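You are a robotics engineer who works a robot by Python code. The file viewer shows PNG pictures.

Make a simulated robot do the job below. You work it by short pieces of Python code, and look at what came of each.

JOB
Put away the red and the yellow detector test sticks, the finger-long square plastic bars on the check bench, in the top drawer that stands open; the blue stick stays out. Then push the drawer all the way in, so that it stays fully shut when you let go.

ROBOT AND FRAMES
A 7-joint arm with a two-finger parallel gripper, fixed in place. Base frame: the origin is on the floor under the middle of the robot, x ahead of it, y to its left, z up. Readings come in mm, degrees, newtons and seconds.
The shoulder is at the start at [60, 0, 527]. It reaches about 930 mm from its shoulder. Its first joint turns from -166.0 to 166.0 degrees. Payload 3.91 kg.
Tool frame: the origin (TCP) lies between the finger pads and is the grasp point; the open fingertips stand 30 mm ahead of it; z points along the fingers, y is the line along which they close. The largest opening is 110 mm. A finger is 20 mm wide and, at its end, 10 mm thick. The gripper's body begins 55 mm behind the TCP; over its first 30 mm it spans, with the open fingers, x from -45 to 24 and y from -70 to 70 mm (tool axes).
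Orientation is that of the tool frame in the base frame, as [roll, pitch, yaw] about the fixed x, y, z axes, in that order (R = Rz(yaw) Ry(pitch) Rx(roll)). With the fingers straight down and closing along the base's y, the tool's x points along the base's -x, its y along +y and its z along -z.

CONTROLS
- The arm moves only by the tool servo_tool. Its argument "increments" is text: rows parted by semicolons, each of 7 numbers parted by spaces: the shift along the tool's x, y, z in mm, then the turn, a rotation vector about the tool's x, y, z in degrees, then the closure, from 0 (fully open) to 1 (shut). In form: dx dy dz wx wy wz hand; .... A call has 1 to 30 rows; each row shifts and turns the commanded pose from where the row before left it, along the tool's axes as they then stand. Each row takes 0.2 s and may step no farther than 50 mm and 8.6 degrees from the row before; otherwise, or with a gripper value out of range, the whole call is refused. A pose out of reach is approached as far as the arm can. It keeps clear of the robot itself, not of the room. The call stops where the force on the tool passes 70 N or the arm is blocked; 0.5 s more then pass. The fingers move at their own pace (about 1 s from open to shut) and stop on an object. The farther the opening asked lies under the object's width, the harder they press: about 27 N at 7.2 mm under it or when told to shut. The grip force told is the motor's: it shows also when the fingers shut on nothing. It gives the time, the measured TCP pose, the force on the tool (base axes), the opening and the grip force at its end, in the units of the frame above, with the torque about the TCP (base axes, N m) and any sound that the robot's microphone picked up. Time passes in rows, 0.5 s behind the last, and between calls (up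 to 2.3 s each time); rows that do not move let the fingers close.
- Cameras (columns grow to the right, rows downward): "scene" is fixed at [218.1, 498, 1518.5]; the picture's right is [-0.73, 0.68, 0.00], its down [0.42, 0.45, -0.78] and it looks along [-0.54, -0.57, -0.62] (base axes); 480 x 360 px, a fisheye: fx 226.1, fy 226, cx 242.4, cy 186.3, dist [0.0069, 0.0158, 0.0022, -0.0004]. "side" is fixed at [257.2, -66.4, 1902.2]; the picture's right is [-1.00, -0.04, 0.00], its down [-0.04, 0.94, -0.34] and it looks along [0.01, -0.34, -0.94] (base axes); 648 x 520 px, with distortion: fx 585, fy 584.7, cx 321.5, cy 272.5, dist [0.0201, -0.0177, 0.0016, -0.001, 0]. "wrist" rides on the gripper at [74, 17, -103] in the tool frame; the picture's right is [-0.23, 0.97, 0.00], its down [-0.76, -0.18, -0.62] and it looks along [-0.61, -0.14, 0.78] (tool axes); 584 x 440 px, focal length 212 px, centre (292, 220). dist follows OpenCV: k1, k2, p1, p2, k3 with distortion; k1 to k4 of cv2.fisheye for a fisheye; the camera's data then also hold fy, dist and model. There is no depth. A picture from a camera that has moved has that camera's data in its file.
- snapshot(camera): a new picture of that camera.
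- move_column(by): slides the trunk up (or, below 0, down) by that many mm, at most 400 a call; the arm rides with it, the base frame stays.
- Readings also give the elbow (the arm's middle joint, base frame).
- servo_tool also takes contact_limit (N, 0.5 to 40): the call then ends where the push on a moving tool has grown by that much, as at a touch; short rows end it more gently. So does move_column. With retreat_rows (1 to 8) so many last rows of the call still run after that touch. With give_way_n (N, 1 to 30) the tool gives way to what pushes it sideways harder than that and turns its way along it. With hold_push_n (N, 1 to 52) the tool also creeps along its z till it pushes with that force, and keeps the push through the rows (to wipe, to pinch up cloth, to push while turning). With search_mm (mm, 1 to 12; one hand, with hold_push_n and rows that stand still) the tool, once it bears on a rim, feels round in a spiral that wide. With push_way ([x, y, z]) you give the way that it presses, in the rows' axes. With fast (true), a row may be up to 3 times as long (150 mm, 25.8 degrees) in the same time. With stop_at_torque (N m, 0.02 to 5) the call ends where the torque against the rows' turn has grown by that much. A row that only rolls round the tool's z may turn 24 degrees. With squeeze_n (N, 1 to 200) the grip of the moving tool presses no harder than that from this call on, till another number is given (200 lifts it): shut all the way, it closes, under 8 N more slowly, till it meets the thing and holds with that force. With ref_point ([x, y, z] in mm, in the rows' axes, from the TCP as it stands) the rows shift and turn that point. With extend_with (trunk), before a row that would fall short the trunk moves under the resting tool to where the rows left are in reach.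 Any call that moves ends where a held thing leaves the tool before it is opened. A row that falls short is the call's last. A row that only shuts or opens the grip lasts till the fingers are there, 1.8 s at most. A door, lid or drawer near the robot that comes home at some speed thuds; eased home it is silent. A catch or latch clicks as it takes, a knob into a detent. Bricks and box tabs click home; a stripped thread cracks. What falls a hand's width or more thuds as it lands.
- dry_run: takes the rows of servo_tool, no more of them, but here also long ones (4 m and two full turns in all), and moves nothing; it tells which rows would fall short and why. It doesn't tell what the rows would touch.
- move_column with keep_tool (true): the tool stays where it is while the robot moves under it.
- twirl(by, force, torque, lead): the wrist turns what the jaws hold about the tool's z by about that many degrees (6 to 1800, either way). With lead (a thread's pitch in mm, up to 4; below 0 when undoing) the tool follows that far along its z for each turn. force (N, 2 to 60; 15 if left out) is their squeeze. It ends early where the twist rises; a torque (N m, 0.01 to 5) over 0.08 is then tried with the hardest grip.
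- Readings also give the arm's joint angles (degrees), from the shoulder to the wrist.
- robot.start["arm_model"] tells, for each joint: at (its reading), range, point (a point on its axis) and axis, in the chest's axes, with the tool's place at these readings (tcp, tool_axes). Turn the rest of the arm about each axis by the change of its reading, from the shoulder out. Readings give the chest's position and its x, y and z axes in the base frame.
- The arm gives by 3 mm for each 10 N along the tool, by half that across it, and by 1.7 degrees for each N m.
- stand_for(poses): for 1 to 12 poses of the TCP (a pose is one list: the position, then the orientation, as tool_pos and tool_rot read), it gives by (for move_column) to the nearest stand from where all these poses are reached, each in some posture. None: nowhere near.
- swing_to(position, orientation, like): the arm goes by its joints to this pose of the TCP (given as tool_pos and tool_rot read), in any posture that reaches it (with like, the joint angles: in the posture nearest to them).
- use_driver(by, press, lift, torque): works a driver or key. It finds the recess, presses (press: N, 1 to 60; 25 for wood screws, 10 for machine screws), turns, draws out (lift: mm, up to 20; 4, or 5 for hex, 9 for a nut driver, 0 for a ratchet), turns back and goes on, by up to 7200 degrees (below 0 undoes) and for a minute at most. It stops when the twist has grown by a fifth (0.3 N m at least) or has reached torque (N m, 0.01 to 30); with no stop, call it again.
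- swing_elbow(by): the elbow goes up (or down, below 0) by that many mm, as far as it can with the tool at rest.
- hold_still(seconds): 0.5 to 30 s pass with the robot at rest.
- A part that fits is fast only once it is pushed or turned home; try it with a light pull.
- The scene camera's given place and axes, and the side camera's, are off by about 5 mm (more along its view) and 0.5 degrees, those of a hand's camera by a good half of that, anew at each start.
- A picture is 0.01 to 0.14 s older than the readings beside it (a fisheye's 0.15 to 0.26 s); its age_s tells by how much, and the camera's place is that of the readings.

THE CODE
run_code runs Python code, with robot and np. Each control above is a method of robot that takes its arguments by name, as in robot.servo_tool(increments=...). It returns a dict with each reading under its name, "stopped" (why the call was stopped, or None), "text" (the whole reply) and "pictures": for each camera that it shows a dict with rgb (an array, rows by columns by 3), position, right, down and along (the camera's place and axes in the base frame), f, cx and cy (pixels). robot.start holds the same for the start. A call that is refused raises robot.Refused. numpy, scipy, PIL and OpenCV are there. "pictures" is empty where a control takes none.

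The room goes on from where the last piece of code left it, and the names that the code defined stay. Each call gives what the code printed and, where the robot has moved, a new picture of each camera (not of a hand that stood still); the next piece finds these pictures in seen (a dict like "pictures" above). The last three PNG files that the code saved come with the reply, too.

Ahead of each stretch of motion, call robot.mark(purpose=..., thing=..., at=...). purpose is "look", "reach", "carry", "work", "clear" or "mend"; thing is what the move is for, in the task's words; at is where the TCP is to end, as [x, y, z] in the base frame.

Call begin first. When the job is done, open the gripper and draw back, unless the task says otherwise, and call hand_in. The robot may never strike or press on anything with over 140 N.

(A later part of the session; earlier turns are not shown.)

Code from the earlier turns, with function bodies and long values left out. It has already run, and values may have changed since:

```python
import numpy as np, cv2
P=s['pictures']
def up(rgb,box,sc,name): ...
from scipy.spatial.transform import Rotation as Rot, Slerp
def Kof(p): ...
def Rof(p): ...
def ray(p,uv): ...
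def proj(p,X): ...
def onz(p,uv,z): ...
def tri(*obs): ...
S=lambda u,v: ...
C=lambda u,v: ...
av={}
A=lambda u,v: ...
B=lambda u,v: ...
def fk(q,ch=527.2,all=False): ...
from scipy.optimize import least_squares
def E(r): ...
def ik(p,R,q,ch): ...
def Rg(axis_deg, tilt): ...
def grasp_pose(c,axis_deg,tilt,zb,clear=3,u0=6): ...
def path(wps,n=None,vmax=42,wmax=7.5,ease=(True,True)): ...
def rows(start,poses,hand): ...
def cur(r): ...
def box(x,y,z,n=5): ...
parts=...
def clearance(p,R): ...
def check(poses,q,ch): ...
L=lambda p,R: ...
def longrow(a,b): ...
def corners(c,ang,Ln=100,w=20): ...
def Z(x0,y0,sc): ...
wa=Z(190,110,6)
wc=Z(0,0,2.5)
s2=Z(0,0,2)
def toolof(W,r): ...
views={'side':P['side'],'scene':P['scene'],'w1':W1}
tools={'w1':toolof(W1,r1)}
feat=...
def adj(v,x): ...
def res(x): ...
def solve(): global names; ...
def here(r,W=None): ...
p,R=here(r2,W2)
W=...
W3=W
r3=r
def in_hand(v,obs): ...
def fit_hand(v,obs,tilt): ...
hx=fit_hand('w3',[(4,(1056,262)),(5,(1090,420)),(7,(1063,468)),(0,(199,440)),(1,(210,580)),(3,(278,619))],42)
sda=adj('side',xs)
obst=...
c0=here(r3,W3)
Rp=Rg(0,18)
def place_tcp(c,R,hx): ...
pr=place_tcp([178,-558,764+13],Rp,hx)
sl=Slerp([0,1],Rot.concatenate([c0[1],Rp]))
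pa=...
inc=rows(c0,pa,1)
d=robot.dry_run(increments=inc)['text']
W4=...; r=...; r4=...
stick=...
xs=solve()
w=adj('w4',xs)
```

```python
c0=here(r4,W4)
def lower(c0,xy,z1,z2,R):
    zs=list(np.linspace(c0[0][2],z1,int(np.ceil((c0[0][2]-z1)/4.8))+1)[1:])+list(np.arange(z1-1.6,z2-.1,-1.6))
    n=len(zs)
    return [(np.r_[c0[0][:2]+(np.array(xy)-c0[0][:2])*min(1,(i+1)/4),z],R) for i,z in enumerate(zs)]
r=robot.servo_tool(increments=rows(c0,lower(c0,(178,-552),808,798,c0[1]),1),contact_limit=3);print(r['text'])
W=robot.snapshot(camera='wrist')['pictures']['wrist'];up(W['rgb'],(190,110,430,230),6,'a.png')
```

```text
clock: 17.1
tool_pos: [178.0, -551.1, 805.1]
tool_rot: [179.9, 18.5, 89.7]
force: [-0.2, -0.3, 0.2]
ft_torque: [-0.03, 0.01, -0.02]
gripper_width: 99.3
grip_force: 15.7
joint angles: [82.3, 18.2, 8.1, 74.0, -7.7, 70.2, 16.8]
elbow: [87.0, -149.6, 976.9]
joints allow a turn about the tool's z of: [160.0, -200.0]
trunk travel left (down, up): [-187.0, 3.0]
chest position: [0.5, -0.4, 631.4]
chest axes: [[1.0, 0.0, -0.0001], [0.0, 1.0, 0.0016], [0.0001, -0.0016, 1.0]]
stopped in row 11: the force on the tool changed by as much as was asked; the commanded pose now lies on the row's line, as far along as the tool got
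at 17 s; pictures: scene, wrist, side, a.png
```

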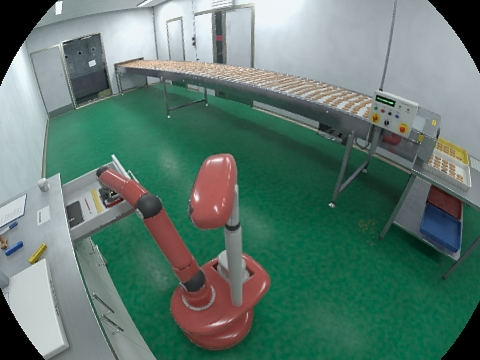

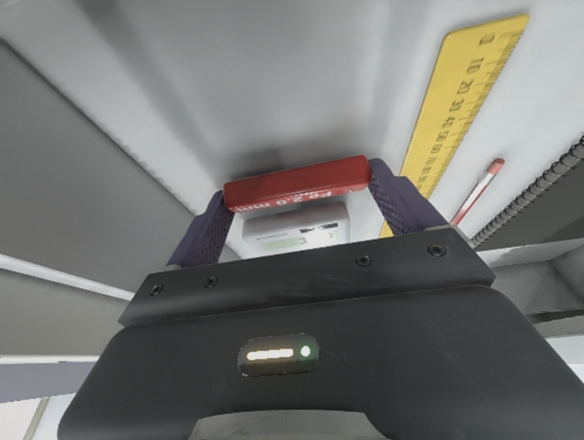

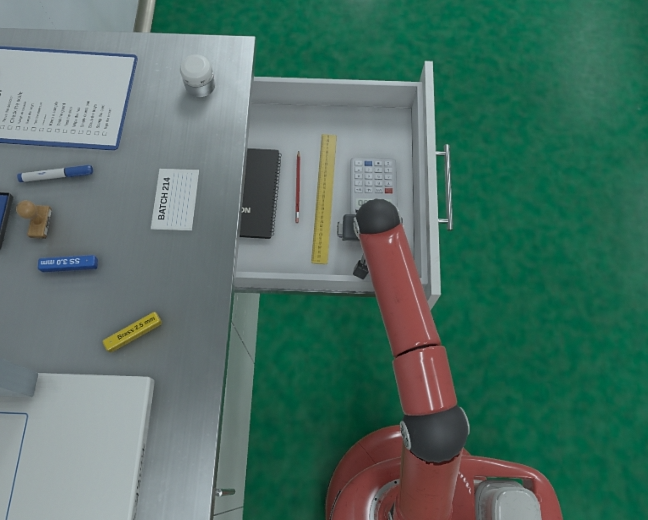

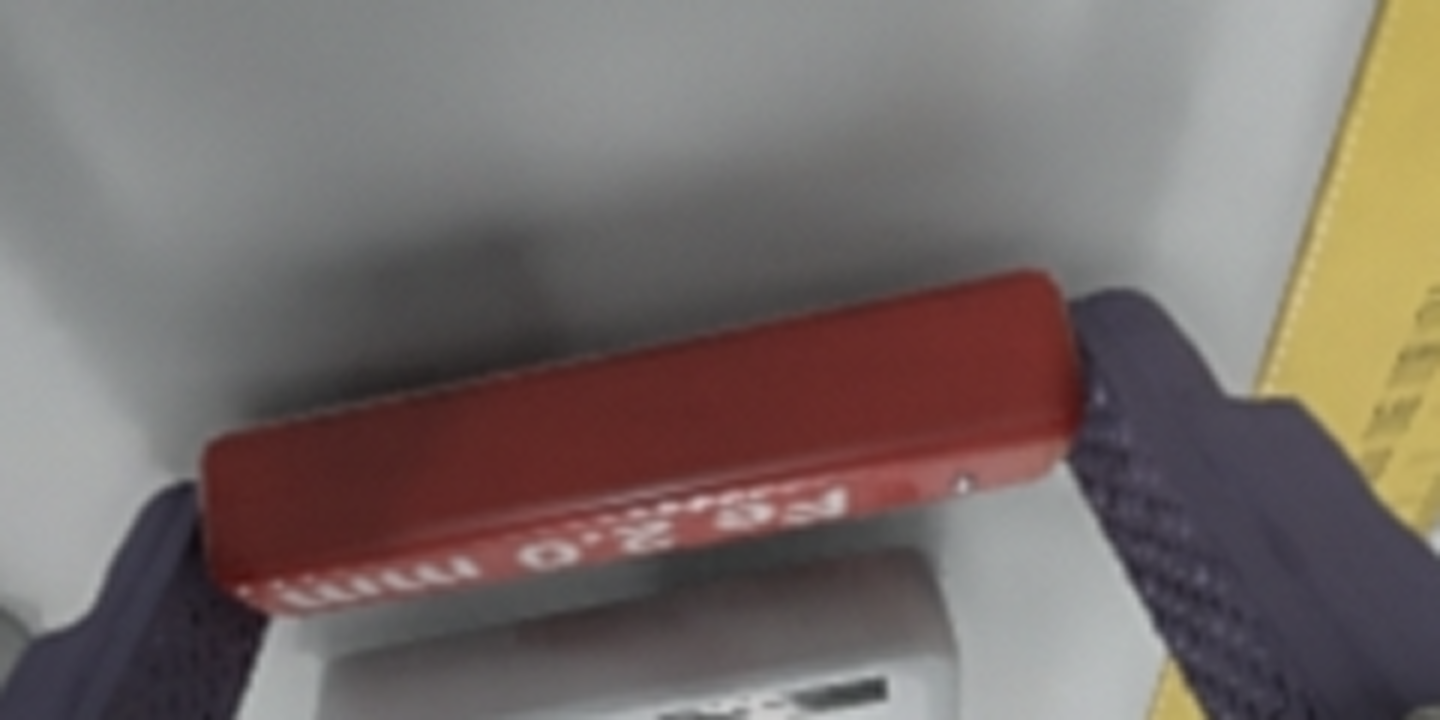

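```python
c0=here(r,W)
gy,Ry=grasp_pose((590,-300.8),34.5,32,909,clear=2.5,u0=5)
prey=gy-40*Ry.as_matrix()[:,2]
obst['yel']=((560,620),(-325,-275),(0,929))
sl=Slerp([0,1],Rot.concatenate([c0[1],Ry]))
up1=(c0[0]+[2,8,50],c0[1])
pa=path([c0,up1,(np.array([235,-510,945.]),sl(.12)),(np.array([350,-425,992.]),sl(.45)),(np.array([490,-328,995.]),sl(.88)),(prey,Ry)],vmax=38)
check(pa+[(gy,Ry)],r['joint angles'],632)
d=robot.dry_run(increments=rows(c0,pa+[(gy,Ry)],0))['text'];print(d)
if 'every row' in d:
    robot.mark(purpose='clear',thing='red detector test stick',at=[float(x) for x in c0[0]])
    r=robot.servo_tool(increments='0 0 0 0 0 0 0');print(r['text'])
    W=robot.snapshot(camera='wrist')['pictures']['wrist'];up(W['rgb'],(190,110,430,230),4,'b.png')
    robot.mark(purpose='reach',thing='yellow detector test stick',at=[float(x) for x in gy])
    r=robot.servo_tool(increments=rows(c0,pa,0));print(r['text'],prey,gy)
    W5=robot.snapshot(camera='wrist')['pictures']['wrist'];r5=r;up(W5['rgb'],(190,110,430,230),6,'a.png')
    views['w5']=W5;tools['w5']=toolof(W5,r5)
    print((proj(adj('w5',xs),corners([xs[25],xs[26],xs[18]+xs[21]/2],xs[27],xs[20],xs[21]))-[190,110]+.5)*6)
```

```text
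[ 177. -550.  814.] [82. 18.  8. 73. -8. 71. 17.] 0.0 [(22, 'fing', 'frontin'), (24, 'cam', 'near'), (29, 'fing', 'calc')]
[ 178. -548.  831.] [82. 18.  8. 70. -8. 74. 17.] 0.0 [(23, 'fing', 'frontin'), (36, 'fing', 'calc'), (36, 'fing', 'front')]
[ 179. -543.  856.] [82. 18.  8. 66. -8. 78. 17.] 0.0 [(25, 'fing', 'frontin'), (37, 'fing', 'front'), (48, 'body', 'front')]
[ 189. -535.  887.] [80. 19.  9. 60. -8. 84. 17.] 0.0 [(43, 'fing', 'frontin'), (47, 'fing', 'front'), (75, 'body', 'front')]
[ 208. -525.  918.] [78. 19.  9. 53. -9. 89. 17.] 0.0 [(72, 'fing', 'front'), (74, 'fing', 'frontin'), (90, 'fing', 'near')]
[ 230. -513.  941.] [ 75.  20.  10.  48. -10.  93.  18.] 0.0 [(93, 'fing', 'near'), (102, 'fing', 'front'), (106, 'fing', 'frontin')]
[ 252. -498.  957.] [ 73.  20.  11.  45. -11.  95.  19.] 0.0 [(96, 'fing', 'near'), (110, 'fing', 'bench'), (128, 'fing', 'front')]
[ 278. -479.  971.] [ 70.  20.  12.  44. -12.  96.  20.] 0.0 [(90, 'fing', 'bench'), (101, 'fing', 'near'), (137, 'body', 'bench')]
[ 305. -459.  983.] [ 66.  19.  13.  43. -13.  97.  21.] 0.0 [(72, 'fing', 'bench'), (109, 'fing', 'near'), (132, 'body', 'bench')]
[ 333. -437.  990.] [ 63.  18.  14.  43. -14.  97.  22.] 0.0 [(59, 'fing', 'bench'), (115, 'fing', 'near'), (129, 'body', 'bench')]
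[ 360. -418.  992.] [ 60.  17.  15.  44. -15.  96.  23.] 0.0 [(53, 'fing', 'bench'), (117, 'fing', 'near'), (125, 'body', 'bench')]
[ 388. -398.  993.] [ 57.  17.  17.  45. -16.  94.  24.] 0.0 [(54, 'fing', 'bench'), (118, 'fing', 'near'), (124, 'body', 'bench')]
[ 416. -378.  994.] [ 53.  17.  18.  46. -18.  93.  25.] 0.0 [(55, 'fing', 'bench'), (93, 'fing', 'yel'), (121, 'fing', 'near')]
[ 445. -359.  995.] [ 50.  17.  19.  45. -20.  92.  26.] 0.0 [(55, 'fing', 'bench'), (64, 'fing', 'yel'), (112, 'fing', 'scale')]
[ 473. -339.  995.] [ 46.  19.  20.  44. -22.  92.  27.] 0.0 [(44, 'fing', 'yel'), (54, 'fing', 'bench'), (88, 'fing', 'scale')]
[ 502. -320.  994.] [ 41.  21.  20.  41. -24.  93.  28.] 0.0 [(35, 'fing', 'yel'), (54, 'fing', 'bench'), (69, 'fing', 'scale')]
[ 530. -302.  989.] [ 37.  23.  21.  38. -26.  93.  30.] 0.0 [(30, 'fing', 'yel'), (49, 'fing', 'bench'), (49, 'fing', 'scale')]
[ 551. -288.  983.] [ 34.  25.  21.  37. -28.  93.  31.] 0.0 [(25, 'fing', 'yel'), (33, 'fing', 'scale'), (43, 'fing', 'bench')]
[ 565. -279.  978.] [ 32.  27.  21.  35. -29.  93.  32.] 0.0 [(23, 'fing', 'scale'), (26, 'fing', 'yel'), (39, 'fing', 'bench')]
[ 572. -274.  976.] [ 30.  27.  20.  34. -30.  93.  33.] 0.0 [(19, 'fing', 'scale'), (27, 'fing', 'yel'), (36, 'fing', 'bench')]
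[ 584. -292.  942.] [ 33.  27.  21.  42. -29.  86.  34.] 0.0 [(2, 'fing', 'bench'), (11, 'fing', 'yel'), (16, 'fing', 'scale')]
every row is in reach
clock: 17.6
tool_pos: [176.9, -551.3, 806.6]
tool_rot: [-179.6, 18.1, 89.7]
force: [0.4, 0.4, 0.1]
mean force: [0.02, -0.07, -0.35]
ft_torque: [-0.04, -0.01, 0.01]
gripper_width: 110.0
grip_force: 0.0
joint angles: [82.0, 18.6, 8.0, 73.3, -8.0, 71.0, 17.0]
elbow: [87.4, -152.2, 973.7]
joints allow a turn about the tool's z of: [160.0, -200.0]
trunk travel left (down, up): [-187.0, 3.0]
chest position: [0.5, -0.4, 631.4]
chest axes: [[1.0, 0.0, -0.0002], [0.0, 1.0, 0.0016], [0.0002, -0.0016, 1.0]]
clock: 22.1
tool_pos: [573.4, -274.8, 974.6]
tool_rot: [179.8, 31.3, 124.3]
force: [-1.1, -0.1, 1.0]
ft_torque: [-0.02, 0.01, 0.03]
gripper_width: 110.0
grip_force: 0.1
joint angles: [28.4, 28.1, 15.3, 32.1, -26.3, 93.9, 31.1]
elbow: [246.8, -89.2, 946.1]
joints allow a turn about the tool's z of: [140.0, -210.0]
trunk travel left (down, up): [-187.0, 3.0]
chest position: [1.3, 2.2, 631.1]
chest axes: [[1.0, 0.0, -0.0022], [0.0, 1.0, 0.0002], [0.0022, -0.0002, 1.0]] [ 571.82 -274.35  976.16] [ 583.83 -291.82  942.24]
[[262.26 313.94]
 [264.83 425.59]
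 [315.87 383.23]
 [320.06 487.32]
 [965.44 149.75]
 [997.15 264.46]
 [958.   239.56]
 [986.39 346.58]]
at 22 s; pictures: scene, wrist, side, b.png, a.png
```

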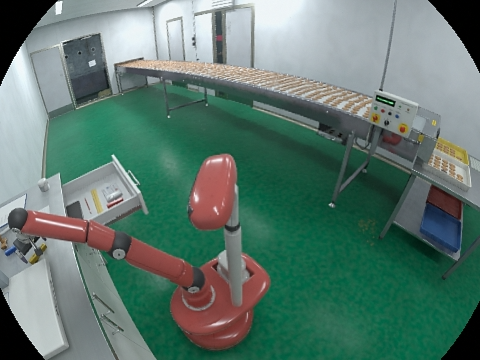

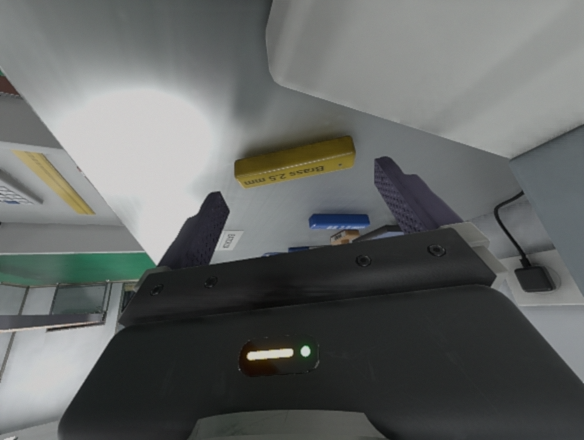

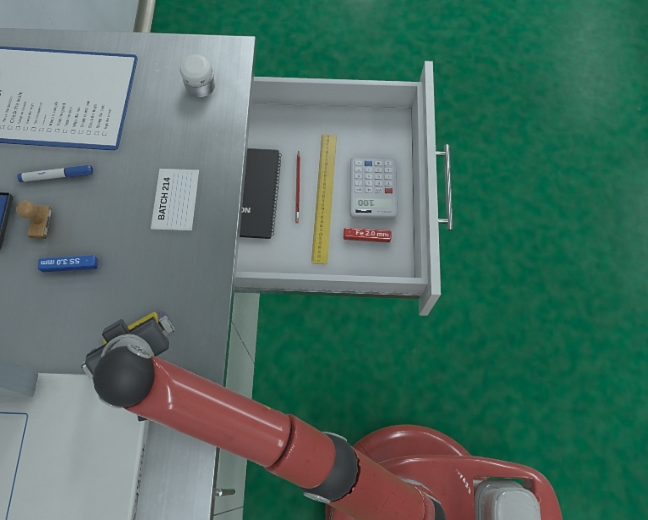

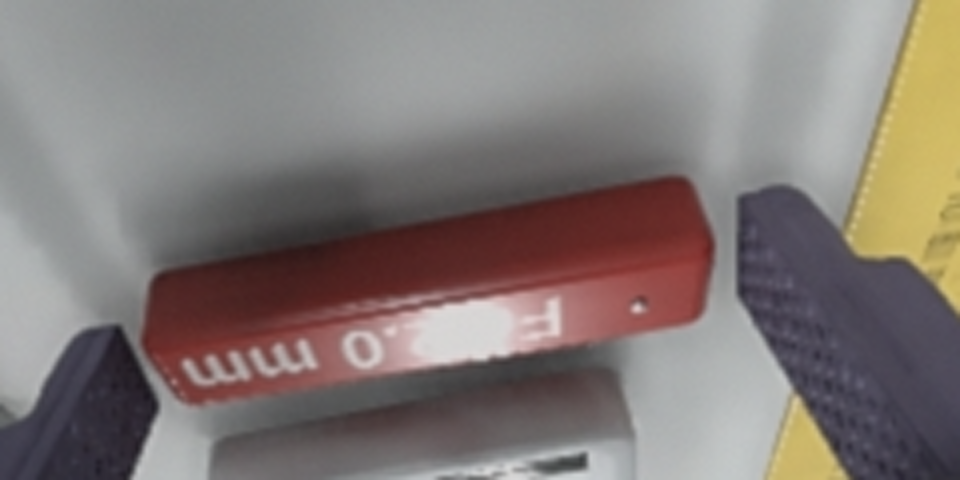

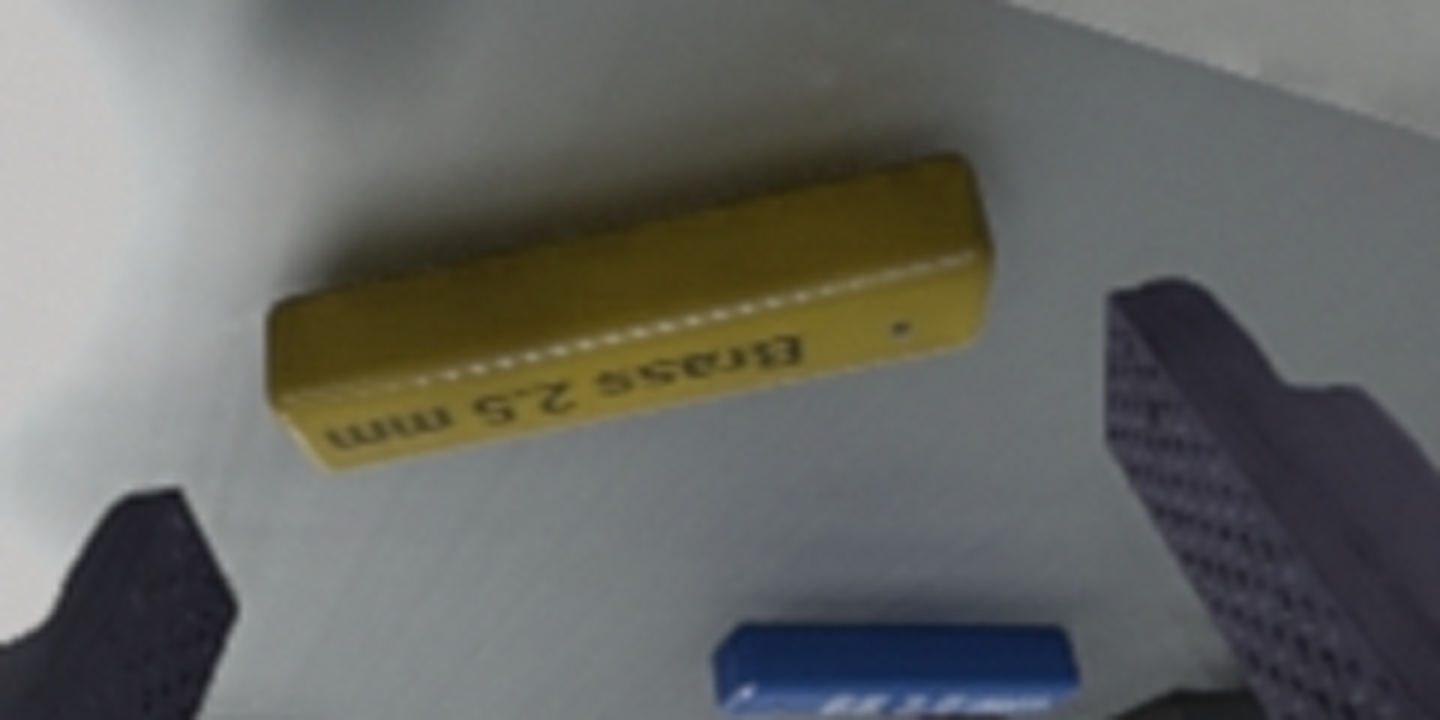

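```python
cam=adj('w5',xs);p,R=tools['w5']
obs=[(0,(266,302)),(1,(268,408)),(3,(325,475)),(4,(968,148)),(5,(997,254)),(7,(984,342))]
def f(x):
    U=proj(cam,corners(x[:3],x[3],99,18.6));return np.concatenate([U[i]-wa(*uv) for i,uv in obs])
so=least_squares(f,[590,-300,919,34.5]);print(so.x,so.fun,R.inv().apply(so.x[:3]-p),p)
print(tri((cam,(275,80)),(adj('side',xs),s2(306,757))))
print(onz(cam,(400,122),944),onz(cam,(505,157),944))
```

```text
[ 591.75 -302.1   915.67   33.54] [ 0.18 -0.38  0.31  0.48 -0.42 -0.11 -0.29 -0.52  0.12  0.7   0.09 -0.24] [ 2.22 -0.79 67.36] [ 573.56 -274.44  974.38]
(array([ 539.4, -216.4,  949.8]), [2.9, 2.9])
[ 614.57 -221.08  944.  ] [ 726.72 -221.84  944.  ]
at 22 s; pictures: none, as the robot has not moved
```

```python
r=robot.servo_tool(increments='0 -0.4 9.5 0 0 0.2 0; 0 -0.3 9.5 0 0 0.1 0; 0 0 9.5 0 0 0 0; 0 0 9.3 0 0 0 0',contact_limit=6);print(r['text'])
if r['stopped'] is None:
    r=robot.servo_tool(increments='0 0 0 0 0 0 1',squeeze_n=18);print(r['text'])
W6=robot.snapshot(camera='wrist')['pictures']['wrist'];r6=r;up(W6['rgb'],(190,110,430,230),6,'a.png')
```

```text
clock: 24.1
tool_pos: [585.1, -290.7, 943.3]
tool_rot: [179.8, 31.3, 124.4]
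force: [0.2, -0.2, 0.3]
ft_torque: [0.01, 0.01, -0.01]
gripper_width: 110.0
grip_force: 0.0
joint angles: [32.8, 27.1, 19.7, 40.7, -27.6, 87.1, 33.4]
elbow: [238.1, -100.9, 947.0]
joints allow a turn about the tool's z of: [140.0, -210.0]
trunk travel left (down, up): [-187.0, 3.0]
chest position: [1.3, 2.1, 630.9]
chest axes: [[1.0, 0.0, -0.0022], [0.0, 1.0, 0.0003], [0.0022, -0.0003, 1.0]]
clock: 25.2
tool_pos: [584.9, -291.0, 943.5]
tool_rot: [179.9, 31.3, 124.4]
force: [0.7, -0.2, -0.8]
mean force: [0.42, -0.13, 0.3]
ft_torque: [0.03, -0.03, 0.01]
gripper_width: 99.2
grip_force: 15.0
joint angles: [32.8, 27.1, 19.6, 40.8, -27.6, 87.1, 33.3]
elbow: [238.1, -100.9, 947.0]
joints allow a turn about the tool's z of: [140.0, -210.0]
trunk travel left (down, up): [-187.0, 3.0]
chest position: [1.3, 2.1, 630.9]
chest axes: [[1.0, 0.0, -0.0022], [0.0, 1.0, 0.0003], [0.0022, -0.0003, 1.0]]
at 25 s; pictures: scene, wrist, side, a.png
```

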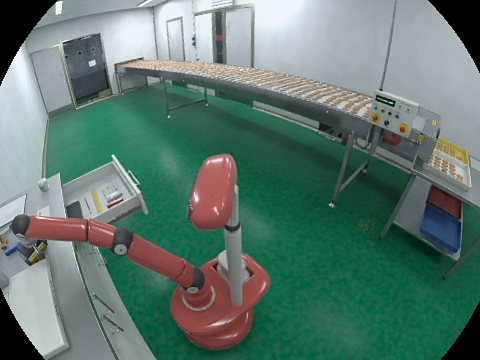

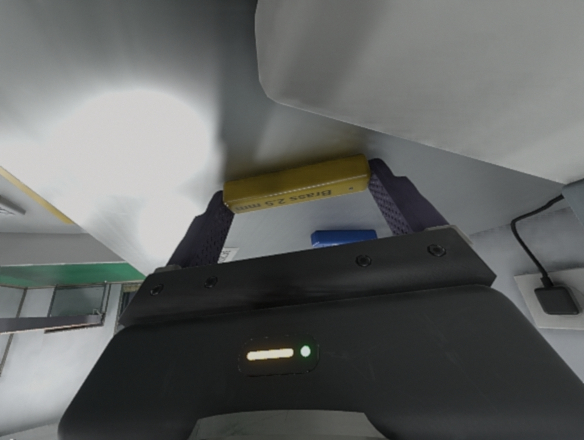

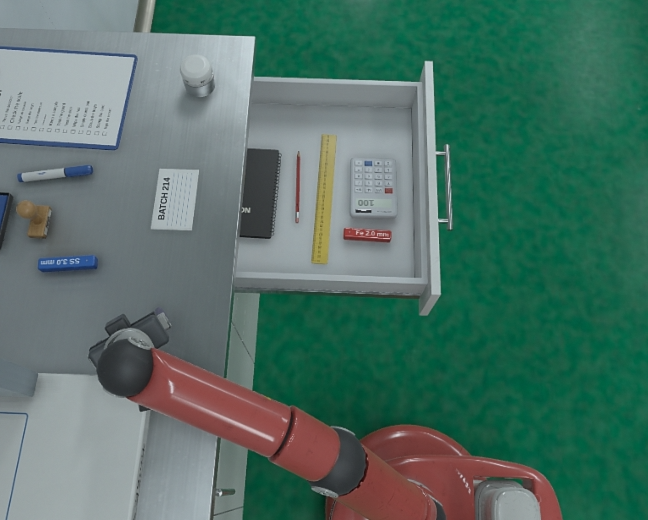

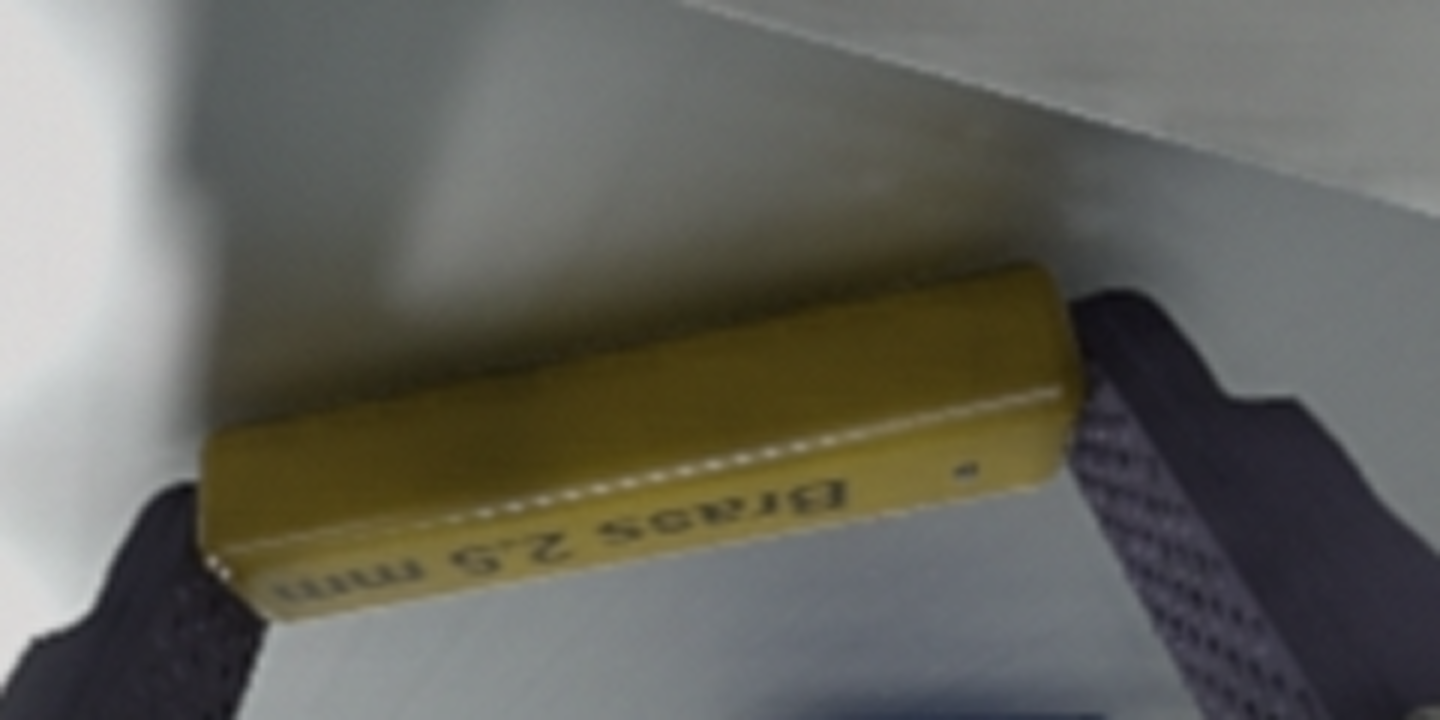

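```python
print('red at',onz(adj('side',xs),(367,234),782))
c0=here(r6,W6);obst.pop('yel',None);obst['red']=((128,228),(-568,-544),(760,783))
Rp=Rg(0,15);py=place_tcp([178,-520,776],Rp,hx);print(py)
sl=Slerp([0,1],Rot.concatenate([c0[1],Rp]))
pa=path([c0,(c0[0]+[-16,-2,30],sl(0.01)),(np.array([470,-345,985.]),sl(.25)),(np.array([300,-445,968.]),sl(.72)),(py+[14,10,100],sl(.98)),(py+[0,0,16],Rp)],vmax=36)
check(pa+[(py,Rp)],r6['joint angles'],632)
inc=rows(c0,pa,1);d=robot.dry_run(increments=inc)['text'];print(d)
if 'every row' in d:
    robot.mark(purpose='carry',thing='yellow detector test stick',at=[float(x) for x in py])
    r=robot.servo_tool(increments=inc);print(r['text'])
    if r['stopped'] is None and r['gripper_width']>95:
        c0=here(r)
        r=robot.servo_tool(increments=rows(c0,lower(c0,py[:2],809,800,c0[1]),1),contact_limit=3);print(r['text'])
W7=robot.snapshot(camera='wrist')['pictures']['wrist'];r7=r
```

```text
red at [ 178.42 -558.55  782.  ]
[ 178.38 -514.25  804.93]
[ 581. -291.  952.] [ 32.  28.  19.  37. -28.  89.  33.] 0.0 [(13, 'fing', 'bench'), (21, 'fing', 'scale'), (31, 'cam', 'scale')]
[ 573. -292.  969.] [ 31.  30.  19.  32. -29.  93.  31.] 0.0 [(29, 'fing', 'bench'), (30, 'fing', 'scale'), (47, 'cam', 'scale')]
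[ 558. -296.  976.] [ 33.  28.  19.  33. -28.  94.  30.] 0.0 [(36, 'fing', 'bench'), (37, 'fing', 'scale'), (58, 'cam', 'scale')]
[ 529. -310.  981.] [ 37.  25.  19.  37. -25.  94.  30.] 0.0 [(41, 'fing', 'bench'), (53, 'fing', 'scale'), (72, 'body', 'scale')]
[ 497. -329.  984.] [ 41.  22.  19.  40. -23.  94.  30.] 0.0 [(43, 'fing', 'bench'), (75, 'fing', 'scale'), (83, 'body', 'scale')]
[ 466. -347.  985.] [ 46.  20.  18.  43. -20.  94.  29.] 0.0 [(44, 'fing', 'bench'), (95, 'fing', 'scale'), (99, 'body', 'scale')]
[ 437. -364.  984.] [ 49.  18.  17.  45. -18.  94.  28.] 0.0 [(45, 'fing', 'bench'), (114, 'body', 'bench'), (114, 'cam', 'bench')]
[ 408. -381.  982.] [ 53.  17.  16.  46. -16.  95.  27.] 0.0 [(43, 'fing', 'bench'), (109, 'fing', 'near'), (114, 'body', 'bench')]
[ 379. -398.  980.] [ 57.  17.  15.  47. -14.  95.  26.] 0.0 [(40, 'fing', 'bench'), (104, 'fing', 'near'), (113, 'body', 'bench')]
[ 350. -416.  976.] [ 60.  16.  13.  48. -13.  96.  24.] 0.0 [(39, 'fing', 'bench'), (100, 'fing', 'near'), (113, 'body', 'bench')]
[ 322. -432.  972.] [ 63.  16.  12.  48. -11.  96.  23.] 0.0 [(52, 'fing', 'bench'), (96, 'fing', 'near'), (117, 'body', 'bench')]
[ 294. -448.  967.] [ 67.  17.  11.  49. -10.  97.  22.] 0.0 [(73, 'fing', 'bench'), (92, 'fing', 'near'), (126, 'body', 'bench')]
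[ 264. -465.  957.] [70. 17. 10. 50. -9. 96. 20.] 0.0 [(85, 'fing', 'near'), (99, 'fing', 'bench'), (137, 'body', 'bench')]
[ 233. -482.  943.] [74. 17.  8. 52. -8. 95. 18.] 0.0 [(75, 'fing', 'near'), (104, 'fing', 'front'), (108, 'fing', 'frontin')]
[ 207. -496.  924.] [76. 17.  7. 55. -7. 93. 17.] 0.0 [(69, 'fing', 'near'), (74, 'fing', 'front'), (77, 'fing', 'frontin')]
[ 192. -505.  903.] [78. 16.  6. 60. -6. 89. 16.] 0.0 [(52, 'fing', 'front'), (52, 'fing', 'frontin'), (64, 'fing', 'near')]
[ 184. -510.  876.] [79. 16.  6. 66. -6. 84. 16.] 0.0 [(36, 'fing', 'frontin'), (42, 'fing', 'front'), (61, 'fing', 'near')]
[ 180. -513.  850.] [80. 15.  6. 71. -6. 80. 16.] 0.0 [(25, 'fing', 'frontin'), (38, 'fing', 'front'), (43, 'fing', 'red')]
[ 179. -514.  831.] [80. 14.  6. 75. -6. 76. 16.] 0.0 [(24, 'fing', 'frontin'), (25, 'fing', 'red'), (37, 'fing', 'front')]
[ 178. -514.  821.] [80. 14.  6. 76. -6. 75. 16.] 0.0 [(17, 'fing', 'red'), (23, 'fing', 'frontin'), (36, 'body', 'frontin')]
[ 178. -514.  805.] [80. 14.  6. 79. -6. 72. 16.] 0.0 [(12, 'fing', 'red'), (23, 'fing', 'frontin'), (28, 'body', 'frontin')]
every row is in reach
clock: 29.7
tool_pos: [178.4, -512.3, 819.8]
tool_rot: [179.8, 15.1, 89.9]
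force: [0.2, 0.0, -0.2]
ft_torque: [0.01, 0.0, -0.01]
gripper_width: 99.2
grip_force: 14.6
joint angles: [80.0, 14.0, 5.6, 76.8, -5.3, 74.6, 16.0]
elbow: [84.5, -125.4, 987.6]
joints allow a turn about the tool's z of: [160.0, -200.0]
trunk travel left (down, up): [-187.0, 3.0]
chest position: [0.0, -1.6, 631.8]
chest axes: [[1.0, 0.0, -0.0002], [0.0, 1.0, 0.0013], [0.0002, -0.0013, 1.0]]
clock: 31.8
tool_pos: [176.8, -514.7, 805.6]
tool_rot: [179.8, 15.0, 89.9]
force: [-0.2, -0.9, -0.1]
ft_torque: [0.0, -0.02, -0.02]
gripper_width: 99.2
grip_force: 14.9
joint angles: [79.9, 14.2, 5.3, 79.1, -5.2, 72.1, 16.0]
elbow: [84.9, -125.8, 989.2]
joints allow a turn about the tool's z of: [160.0, -200.0]
trunk travel left (down, up): [-187.0, 3.0]
chest position: [0.0, -1.7, 631.7]
chest axes: [[1.0, 0.0, -0.0001], [0.0, 1.0, 0.0014], [0.0001, -0.0014, 1.0]]
stopped in row 8: the force on the tool changed by as much as was asked; the commanded pose now lies on the row's line, as far along as the tool got
at 32 s; pictures: scene, wrist, side
```

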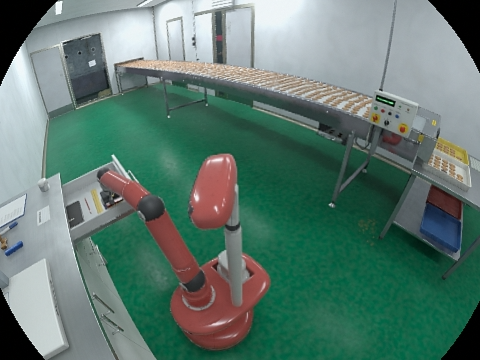

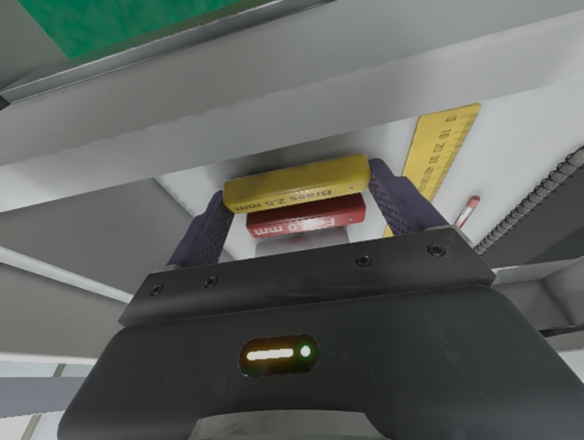

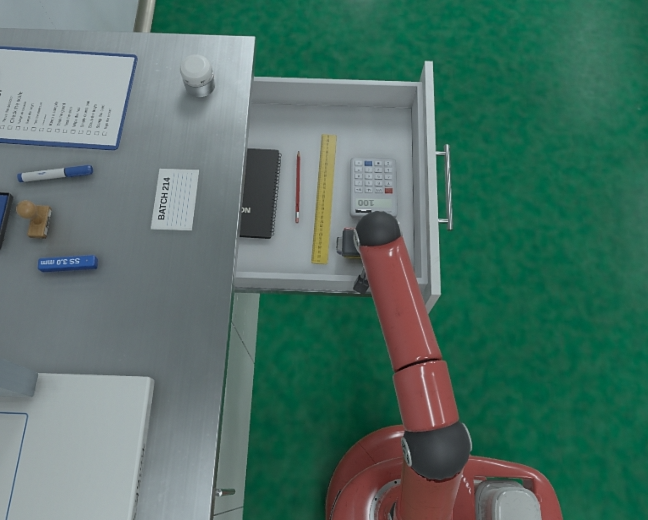

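```python
views['w0']=P['wrist'];w0=adj('w0',xs);sda=adj('side',xs);sca=adj('scene',xs)
up(P['wrist']['rgb'],(0,100,320,300),4.5,'a.png')
up(av['side'],(200,280,290,520),5,'b.png')
print(tri((w0,(193,153)),(sda,(254.5,362))),tri((w0,(299,126)),(sda,(243,507.5))))
c0=here(r7,W7)
Rq=E([180,0,160])*Rot.from_euler('y',-66,degrees=True);print(Rq.as_matrix())
tip0=np.array([22,-630,836.]);q0p=tip0-30*Rq.as_matrix()[:,2]
obst['handle']=((2,50),(-772,-560),(795,818));obst['front']=((46,69),(-936,-400),(735,875))
sl=Slerp([0,1],Rot.concatenate([c0[1],Rq]))
pa=path([c0,(c0[0]+[0,8,50],c0[1]),(np.array([150,-515,935.]),sl(.12)),(np.array([50,-550,955.]),sl(.5)),(np.array([-25,-595,915.]),sl(.85)),(q0p+[-18,0,8],Rq),(q0p,Rq)],vmax=36)
q=check(pa,r7['joint angles'],632)
ob0=dict(obst);obst={k:v for k,v in obst.items() if k=='bench'}
push=[(q0p+[d,0,0],Rq) for d in np.linspace(43,430,10)]
check(push,q,632);obst=ob0
print(len(pa),robot.dry_run(increments=rows(c0,pa,0)+'; '+longrow(pa[-1],push[-1]))['text'])
```

```text
(array([ 465.9, -402.9,  156. ]), [2.0, 2.0]) (array([474.9,   3. ,  97.9]), [2.0, 2.0])
[[-0.38  0.34  0.86]
 [ 0.14  0.94 -0.31]
 [-0.91  0.   -0.41]]
[ 177. -513.  813.] [80. 14.  5. 78. -5. 73. 16.] 0.0 [(14, 'fing', 'red'), (22, 'fing', 'frontin'), (30, 'body', 'frontin')]
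[ 177. -510.  829.] [80. 14.  5. 76. -5. 76. 16.] 0.0 [(22, 'fing', 'frontin'), (26, 'fing', 'red'), (35, 'fing', 'front')]
[ 177. -507.  853.] [80. 14.  5. 72. -5. 80. 16.] 0.0 [(22, 'fing', 'frontin'), (35, 'fing', 'front'), (45, 'body', 'front')]
[ 172. -509.  889.] [81. 15.  6. 65. -4. 85. 13.] 0.0 [(28, 'fing', 'frontin'), (30, 'fing', 'front'), (62, 'fing', 'near')]
[ 160. -512.  922.] [83. 15.  6. 59. -1. 87.  7.] 0.0 [(29, 'fing', 'front'), (47, 'fing', 'frontin'), (79, 'fing', 'near')]
[ 146. -516.  937.] [86. 15.  6. 58.  2. 86.  1.] 0.0 [(30, 'fing', 'front'), (58, 'fing', 'frontin'), (92, 'fing', 'near')]
[ 127. -522.  944.] [90. 14.  6. 59.  7. 84. -7.] 0.0 [(32, 'fing', 'front'), (64, 'fing', 'frontin'), (92, 'fing', 'handle')]
[ 105. -529.  949.] [ 95.  13.   6.  59.  14.  82. -17.] 0.0 [(36, 'fing', 'front'), (69, 'fing', 'frontin'), (93, 'fing', 'handle')]
[  82. -537.  953.] [101.  14.   7.  60.  21.  80. -27.] 0.0 [(41, 'fing', 'front'), (76, 'fing', 'frontin'), (96, 'fing', 'handle')]
[  60. -546.  955.] [106.  15.   7.  59.  28.  81. -37.] 0.0 [(47, 'fing', 'front'), (85, 'fing', 'frontin'), (98, 'cam', 'front')]
[  40. -555.  954.] [111.  18.   8.  58.  34.  82. -46.] 0.0 [(55, 'fing', 'front'), (90, 'fing', 'frontin'), (98, 'fing', 'handle')]
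[  17. -564.  949.] [115.  21.  10.  56.  40.  83. -54.] 0.0 [(53, 'fing', 'front'), (85, 'fing', 'frontin'), (97, 'fing', 'handle')]
[  -4. -574.  940.] [119.  25.  12.  54.  44.  85. -62.] 0.0 [(45, 'fing', 'front'), (80, 'fing', 'frontin'), (93, 'fing', 'handle')]
[ -20. -585.  928.] [121.  29.  14.  51.  48.  88. -69.] 0.0 [(36, 'fing', 'front'), (73, 'fing', 'frontin'), (86, 'fing', 'handle')]
[ -25. -596.  913.] [123.  33.  16.  49.  50.  89. -75.] 0.0 [(27, 'fing', 'front'), (65, 'fing', 'frontin'), (75, 'fing', 'handle')]
[ -24. -612.  882.] [123.  38.  18.  48.  53.  90. -83.] 0.0 [(16, 'fing', 'front'), (43, 'fing', 'handle'), (48, 'fing', 'frontin')]
[ -22. -620.  859.] [123.  40.  19.  49.  54.  90. -88.] 0.0 [(16, 'fing', 'front'), (20, 'fing', 'handle'), (39, 'fing', 'frontin')]
[ -13. -621.  851.] [123.  39.  20.  52.  54.  88. -89.] 0.0 [(7, 'fing', 'front'), (12, 'fing', 'handle'), (29, 'fing', 'frontin')]
[  -4. -621.  848.] [123.  39.  20.  54.  54.  87. -90.] 0.0 [(0, 'fing', 'front'), (9, 'fing', 'handle'), (19, 'fing', 'frontin')]
[  39. -621.  848.] [120.  35.  20.  60.  55.  82. -90.] 0.0 [(337, 'fing', 'bench'), (395, 'body', 'bench'), (419, 'back', 'bench')]
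[  82. -621.  848.] [118.  33.  21.  64.  55.  77. -90.] 0.0 [(294, 'fing', 'bench'), (352, 'body', 'bench'), (376, 'back', 'bench')]
[ 125. -621.  848.] [114.  31.  22.  68.  56.  73. -90.] 0.0 [(251, 'fing', 'bench'), (309, 'body', 'bench'), (333, 'back', 'bench')]
[ 168. -621.  848.] [111.  30.  23.  70.  56.  68. -89.] 0.0 [(208, 'fing', 'bench'), (266, 'body', 'bench'), (291, 'back', 'bench')]
[ 211. -621.  848.] [107.  29.  24.  71.  56.  64. -87.] 0.0 [(165, 'fing', 'bench'), (223, 'body', 'bench'), (248, 'back', 'bench')]
[ 254. -621.  848.] [103.  29.  24.  71.  55.  60. -85.] 0.0 [(122, 'fing', 'bench'), (180, 'body', 'bench'), (205, 'back', 'bench')]
[ 297. -621.  848.] [ 99.  30.  24.  70.  54.  56. -82.] 0.0 [(79, 'fing', 'bench'), (137, 'body', 'bench'), (163, 'back', 'bench')]
[ 340. -621.  848.] [ 94.  31.  24.  68.  52.  52. -79.] 0.0 [(36, 'fing', 'bench'), (94, 'body', 'bench'), (121, 'back', 'bench')]
[ 383. -621.  848.] [ 88.  33.  23.  65.  50.  49. -76.] 0.0 [(0, 'fing', 'bench'), (51, 'body', 'bench'), (80, 'back', 'bench')]
[ 426. -621.  848.] [ 83.  35.  22.  61.  48.  47. -72.] 0.0 [(0, 'fing', 'bench'), (8, 'body', 'bench'), (42, 'back', 'bench')]
19 every row is in reach
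at 32 s; pictures: scene, wrist, side, a.png, b.png
```

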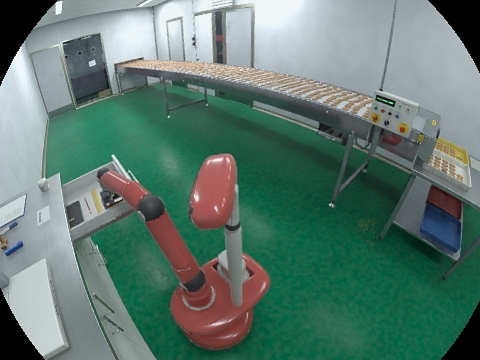

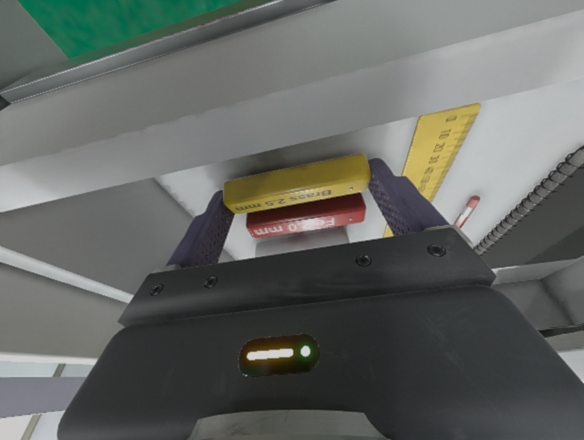

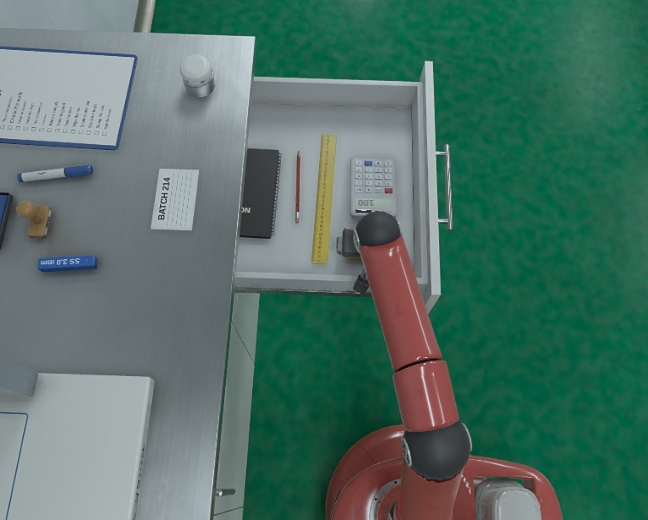

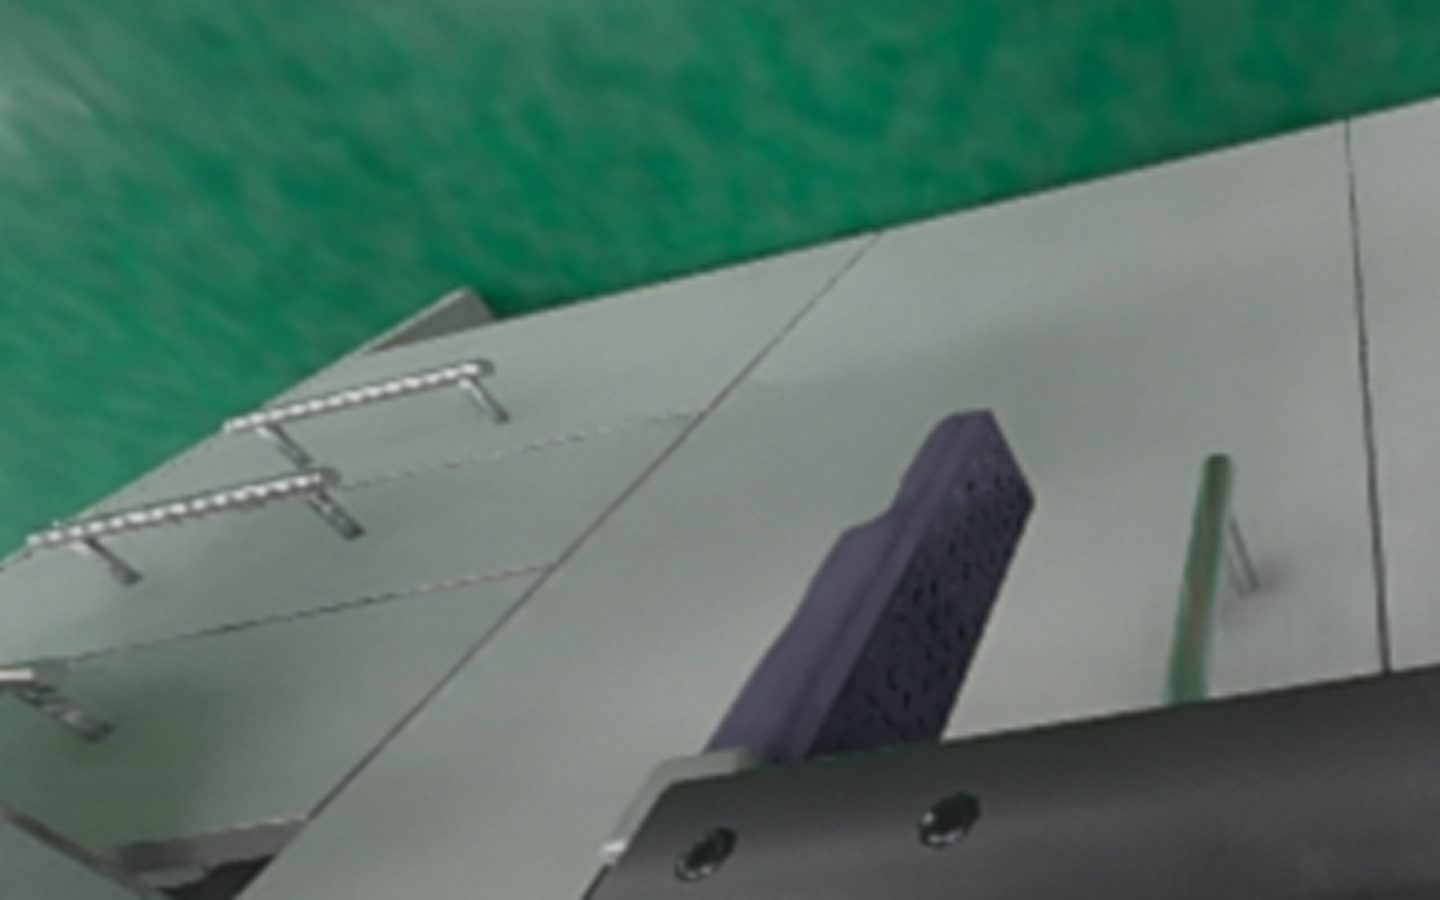

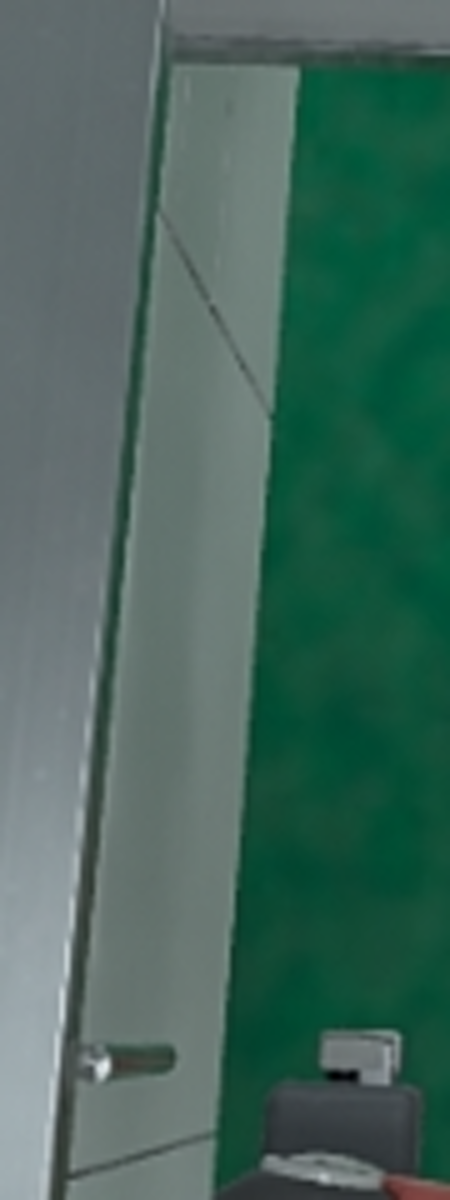

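```python
Rq=E([180,0,163])*Rot.from_euler('y',-64,degrees=True)
tip0=np.array([24,-518,790.]);q0p=tip0-30*Rq.as_matrix()[:,2]
sl=Slerp([0,1],Rot.concatenate([c0[1],Rq]))
pa=path([c0,(c0[0]+[0,8,50],c0[1]),(np.array([150,-505,925.]),sl(.12)),(np.array([55,-505,945.]),sl(.45)),(np.array([-20,-507,895.]),sl(.78)),(q0p+[-17,0,14],sl(.99)),(q0p,Rq)],vmax=36)
hand=[0,0,0]+[1]*(len(pa)-3)
fo=parts['fing'];q=check(pa[:10],r7['joint angles'],632)
parts['fing']=np.r_[box((-10,10),(-11,11),(10,30)),box((-10,10),(-20,20),(-55,10))]
q=check(pa[10:],q,632)
obst={'top':((428,1100),(-960,700),(872,909)),'cab':((470,1100),(-950,700),(0,880)),'handle':((424,470),(-772,-560),(795,818))}
push=[(q0p+[d,0,0],Rq) for d in np.linspace(40,438,6)]
check(push,q,632)
d=robot.dry_run(increments=rows(c0,pa,hand)+'; '+longrow(pa[-1],push[-1]))['text'];print(d)
if 'every row' in d:
    robot.mark(purpose='clear',thing='yellow detector test stick',at=[float(x) for x in c0[0]])
    r=robot.servo_tool(increments='0 0 0 0 0 0 0');print(r['gripper_width'],r['stopped'])
    robot.mark(purpose='reach',thing='top drawer',at=[float(x) for x in q0p])
    r=robot.servo_tool(increments=rows(c0,pa,hand));print(r['text'],q0p)
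    W8=robot.snapshot(camera='wrist')['pictures']['wrist'];r8=r
```

```text
[ 177. -513.  814.] [80. 14.  5. 78. -5. 73. 16.] 0.0 [(14, 'fing', 'red'), (22, 'fing', 'frontin'), (30, 'body', 'frontin')]
[ 177. -510.  831.] [80. 14.  5. 76. -5. 76. 16.] 0.0 [(22, 'fing', 'frontin'), (27, 'fing', 'red'), (35, 'fing', 'front')]
[ 177. -507.  855.] [80. 14.  5. 71. -5. 80. 16.] 0.0 [(22, 'fing', 'frontin'), (35, 'fing', 'front'), (46, 'body', 'front')]
[ 169. -506.  892.] [81. 14.  6. 65. -4. 84. 12.] 0.0 [(28, 'fing', 'front'), (28, 'fing', 'frontin'), (60, 'fing', 'near')]
[ 153. -505.  922.] [84. 13.  6. 62.  1. 85.  4.] 0.0 [(24, 'fing', 'front'), (45, 'fing', 'frontin'), (73, 'fing', 'near')]
[ 135. -505.  932.] [88. 11.  5. 64.  6. 83. -4.] 0.0 [(20, 'fing', 'front'), (52, 'fing', 'frontin'), (79, 'fing', 'near')]
[ 111. -505.  938.] [ 93.   9.   4.  66.  13.  80. -15.] 0.0 [(25, 'fing', 'front'), (58, 'fing', 'frontin'), (83, 'fing', 'near')]
[  85. -505.  943.] [ 98.   8.   3.  68.  21.  79. -27.] 0.0 [(30, 'fing', 'front'), (66, 'fing', 'frontin'), (86, 'fing', 'near')]
[  60. -505.  945.] [103.   8.   2.  69.  29.  80. -39.] 0.0 [(38, 'fing', 'front'), (77, 'fing', 'frontin'), (87, 'fing', 'near')]
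[  38. -505.  943.] [107.   9.   2.  70.  36.  81. -50.] 0.0 [(48, 'fing', 'front'), (78, 'fing', 'frontin'), (84, 'fing', 'near')]
[  13. -505.  933.] [112.  11.   1.  71.  43.  83. -61.] 0.0 [(34, 'fing', 'front'), (71, 'fing', 'frontin'), (93, 'body', 'front')]
[  -8. -506.  918.] [116.  13.   1.  73.  48.  86. -71.] 0.0 [(37, 'fing', 'front'), (73, 'fing', 'frontin'), (81, 'fing', 'handle')]
[ -19. -507.  900.] [119.  15.   2.  75.  53.  88. -81.] 0.0 [(37, 'fing', 'front'), (67, 'fing', 'handle'), (72, 'fing', 'frontin')]
[ -20. -508.  877.] [121.  17.   3.  78.  56.  90. -91.] 0.0 [(33, 'fing', 'front'), (49, 'fing', 'handle'), (61, 'fing', 'frontin')]
[ -20. -509.  843.] [ 122.   20.    4.   81.   59.   92. -102.] 0.0 [(32, 'fing', 'front'), (33, 'fing', 'handle'), (53, 'fing', 'frontin')]
[ -19. -510.  820.] [ 123.   22.    5.   83.   60.   92. -108.] 0.0 [(30, 'fing', 'handle'), (32, 'fing', 'front'), (53, 'fing', 'frontin')]
[ -10. -510.  808.] [ 122.   22.    5.   85.   60.   91. -110.] 0.0 [(23, 'fing', 'front'), (27, 'fing', 'handle'), (44, 'fing', 'frontin')]
[  -2. -510.  803.] [ 122.   22.    6.   87.   60.   90. -110.] 0.0 [(15, 'fing', 'front'), (27, 'fing', 'handle'), (36, 'fing', 'frontin')]
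[  38. -510.  803.] [ 119.   19.    7.   91.   62.   85. -110.] 0.0 [(356, 'fing', 'handle'), (364, 'fing', 'top'), (398, 'body', 'top')]
[ 118. -510.  803.] [ 113.   15.   11.   96.   64.   76. -107.] 0.0 [(278, 'fing', 'handle'), (286, 'fing', 'top'), (318, 'body', 'top')]
[ 197. -510.  803.] [ 107.   14.   14.   99.   66.   67. -104.] 0.0 [(200, 'fing', 'handle'), (210, 'fing', 'top'), (239, 'body', 'top')]
[ 277. -510.  803.] [ 100.   14.   18.   99.   68.   58. -101.] 0.0 [(124, 'fing', 'handle'), (139, 'fing', 'top'), (159, 'body', 'top')]
[ 357. -510.  803.] [ 92.  16.  21.  96.  67.  48. -96.] 0.0 [(51, 'fing', 'handle'), (79, 'body', 'top'), (80, 'fing', 'cab')]
[ 436. -510.  803.] [ 83.  20.  22.  90.  64.  40. -89.] 0.0 [(1, 'fing', 'cab'), (4, 'body', 'top'), (22, 'back', 'top')]
every row is in reach
109.8 None
clock: 36.8
tool_pos: [-3.0, -509.7, 803.2]
tool_rot: [-179.8, 64.3, 163.0]
force: [0.0, 0.1, -1.2]
ft_torque: [0.01, -0.01, 0.01]
gripper_width: 0.0
grip_force: 0.0
joint angles: [122.2, 21.4, 6.0, 87.1, 60.7, 89.5, -110.5]
elbow: [-27.3, -148.8, 966.2]
joints allow a turn about the tool's z of: [280.0, -60.0]
trunk travel left (down, up): [-187.0, 3.0]
chest position: [-0.7, -0.4, 630.2]
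chest axes: [[1.0, 0.0, 0.0015], [0.0, 1.0, 0.0013], [-0.0015, -0.0013, 1.0]] [  -1.79 -510.12  803.15]
at 37 s; pictures: scene, wrist, side
```

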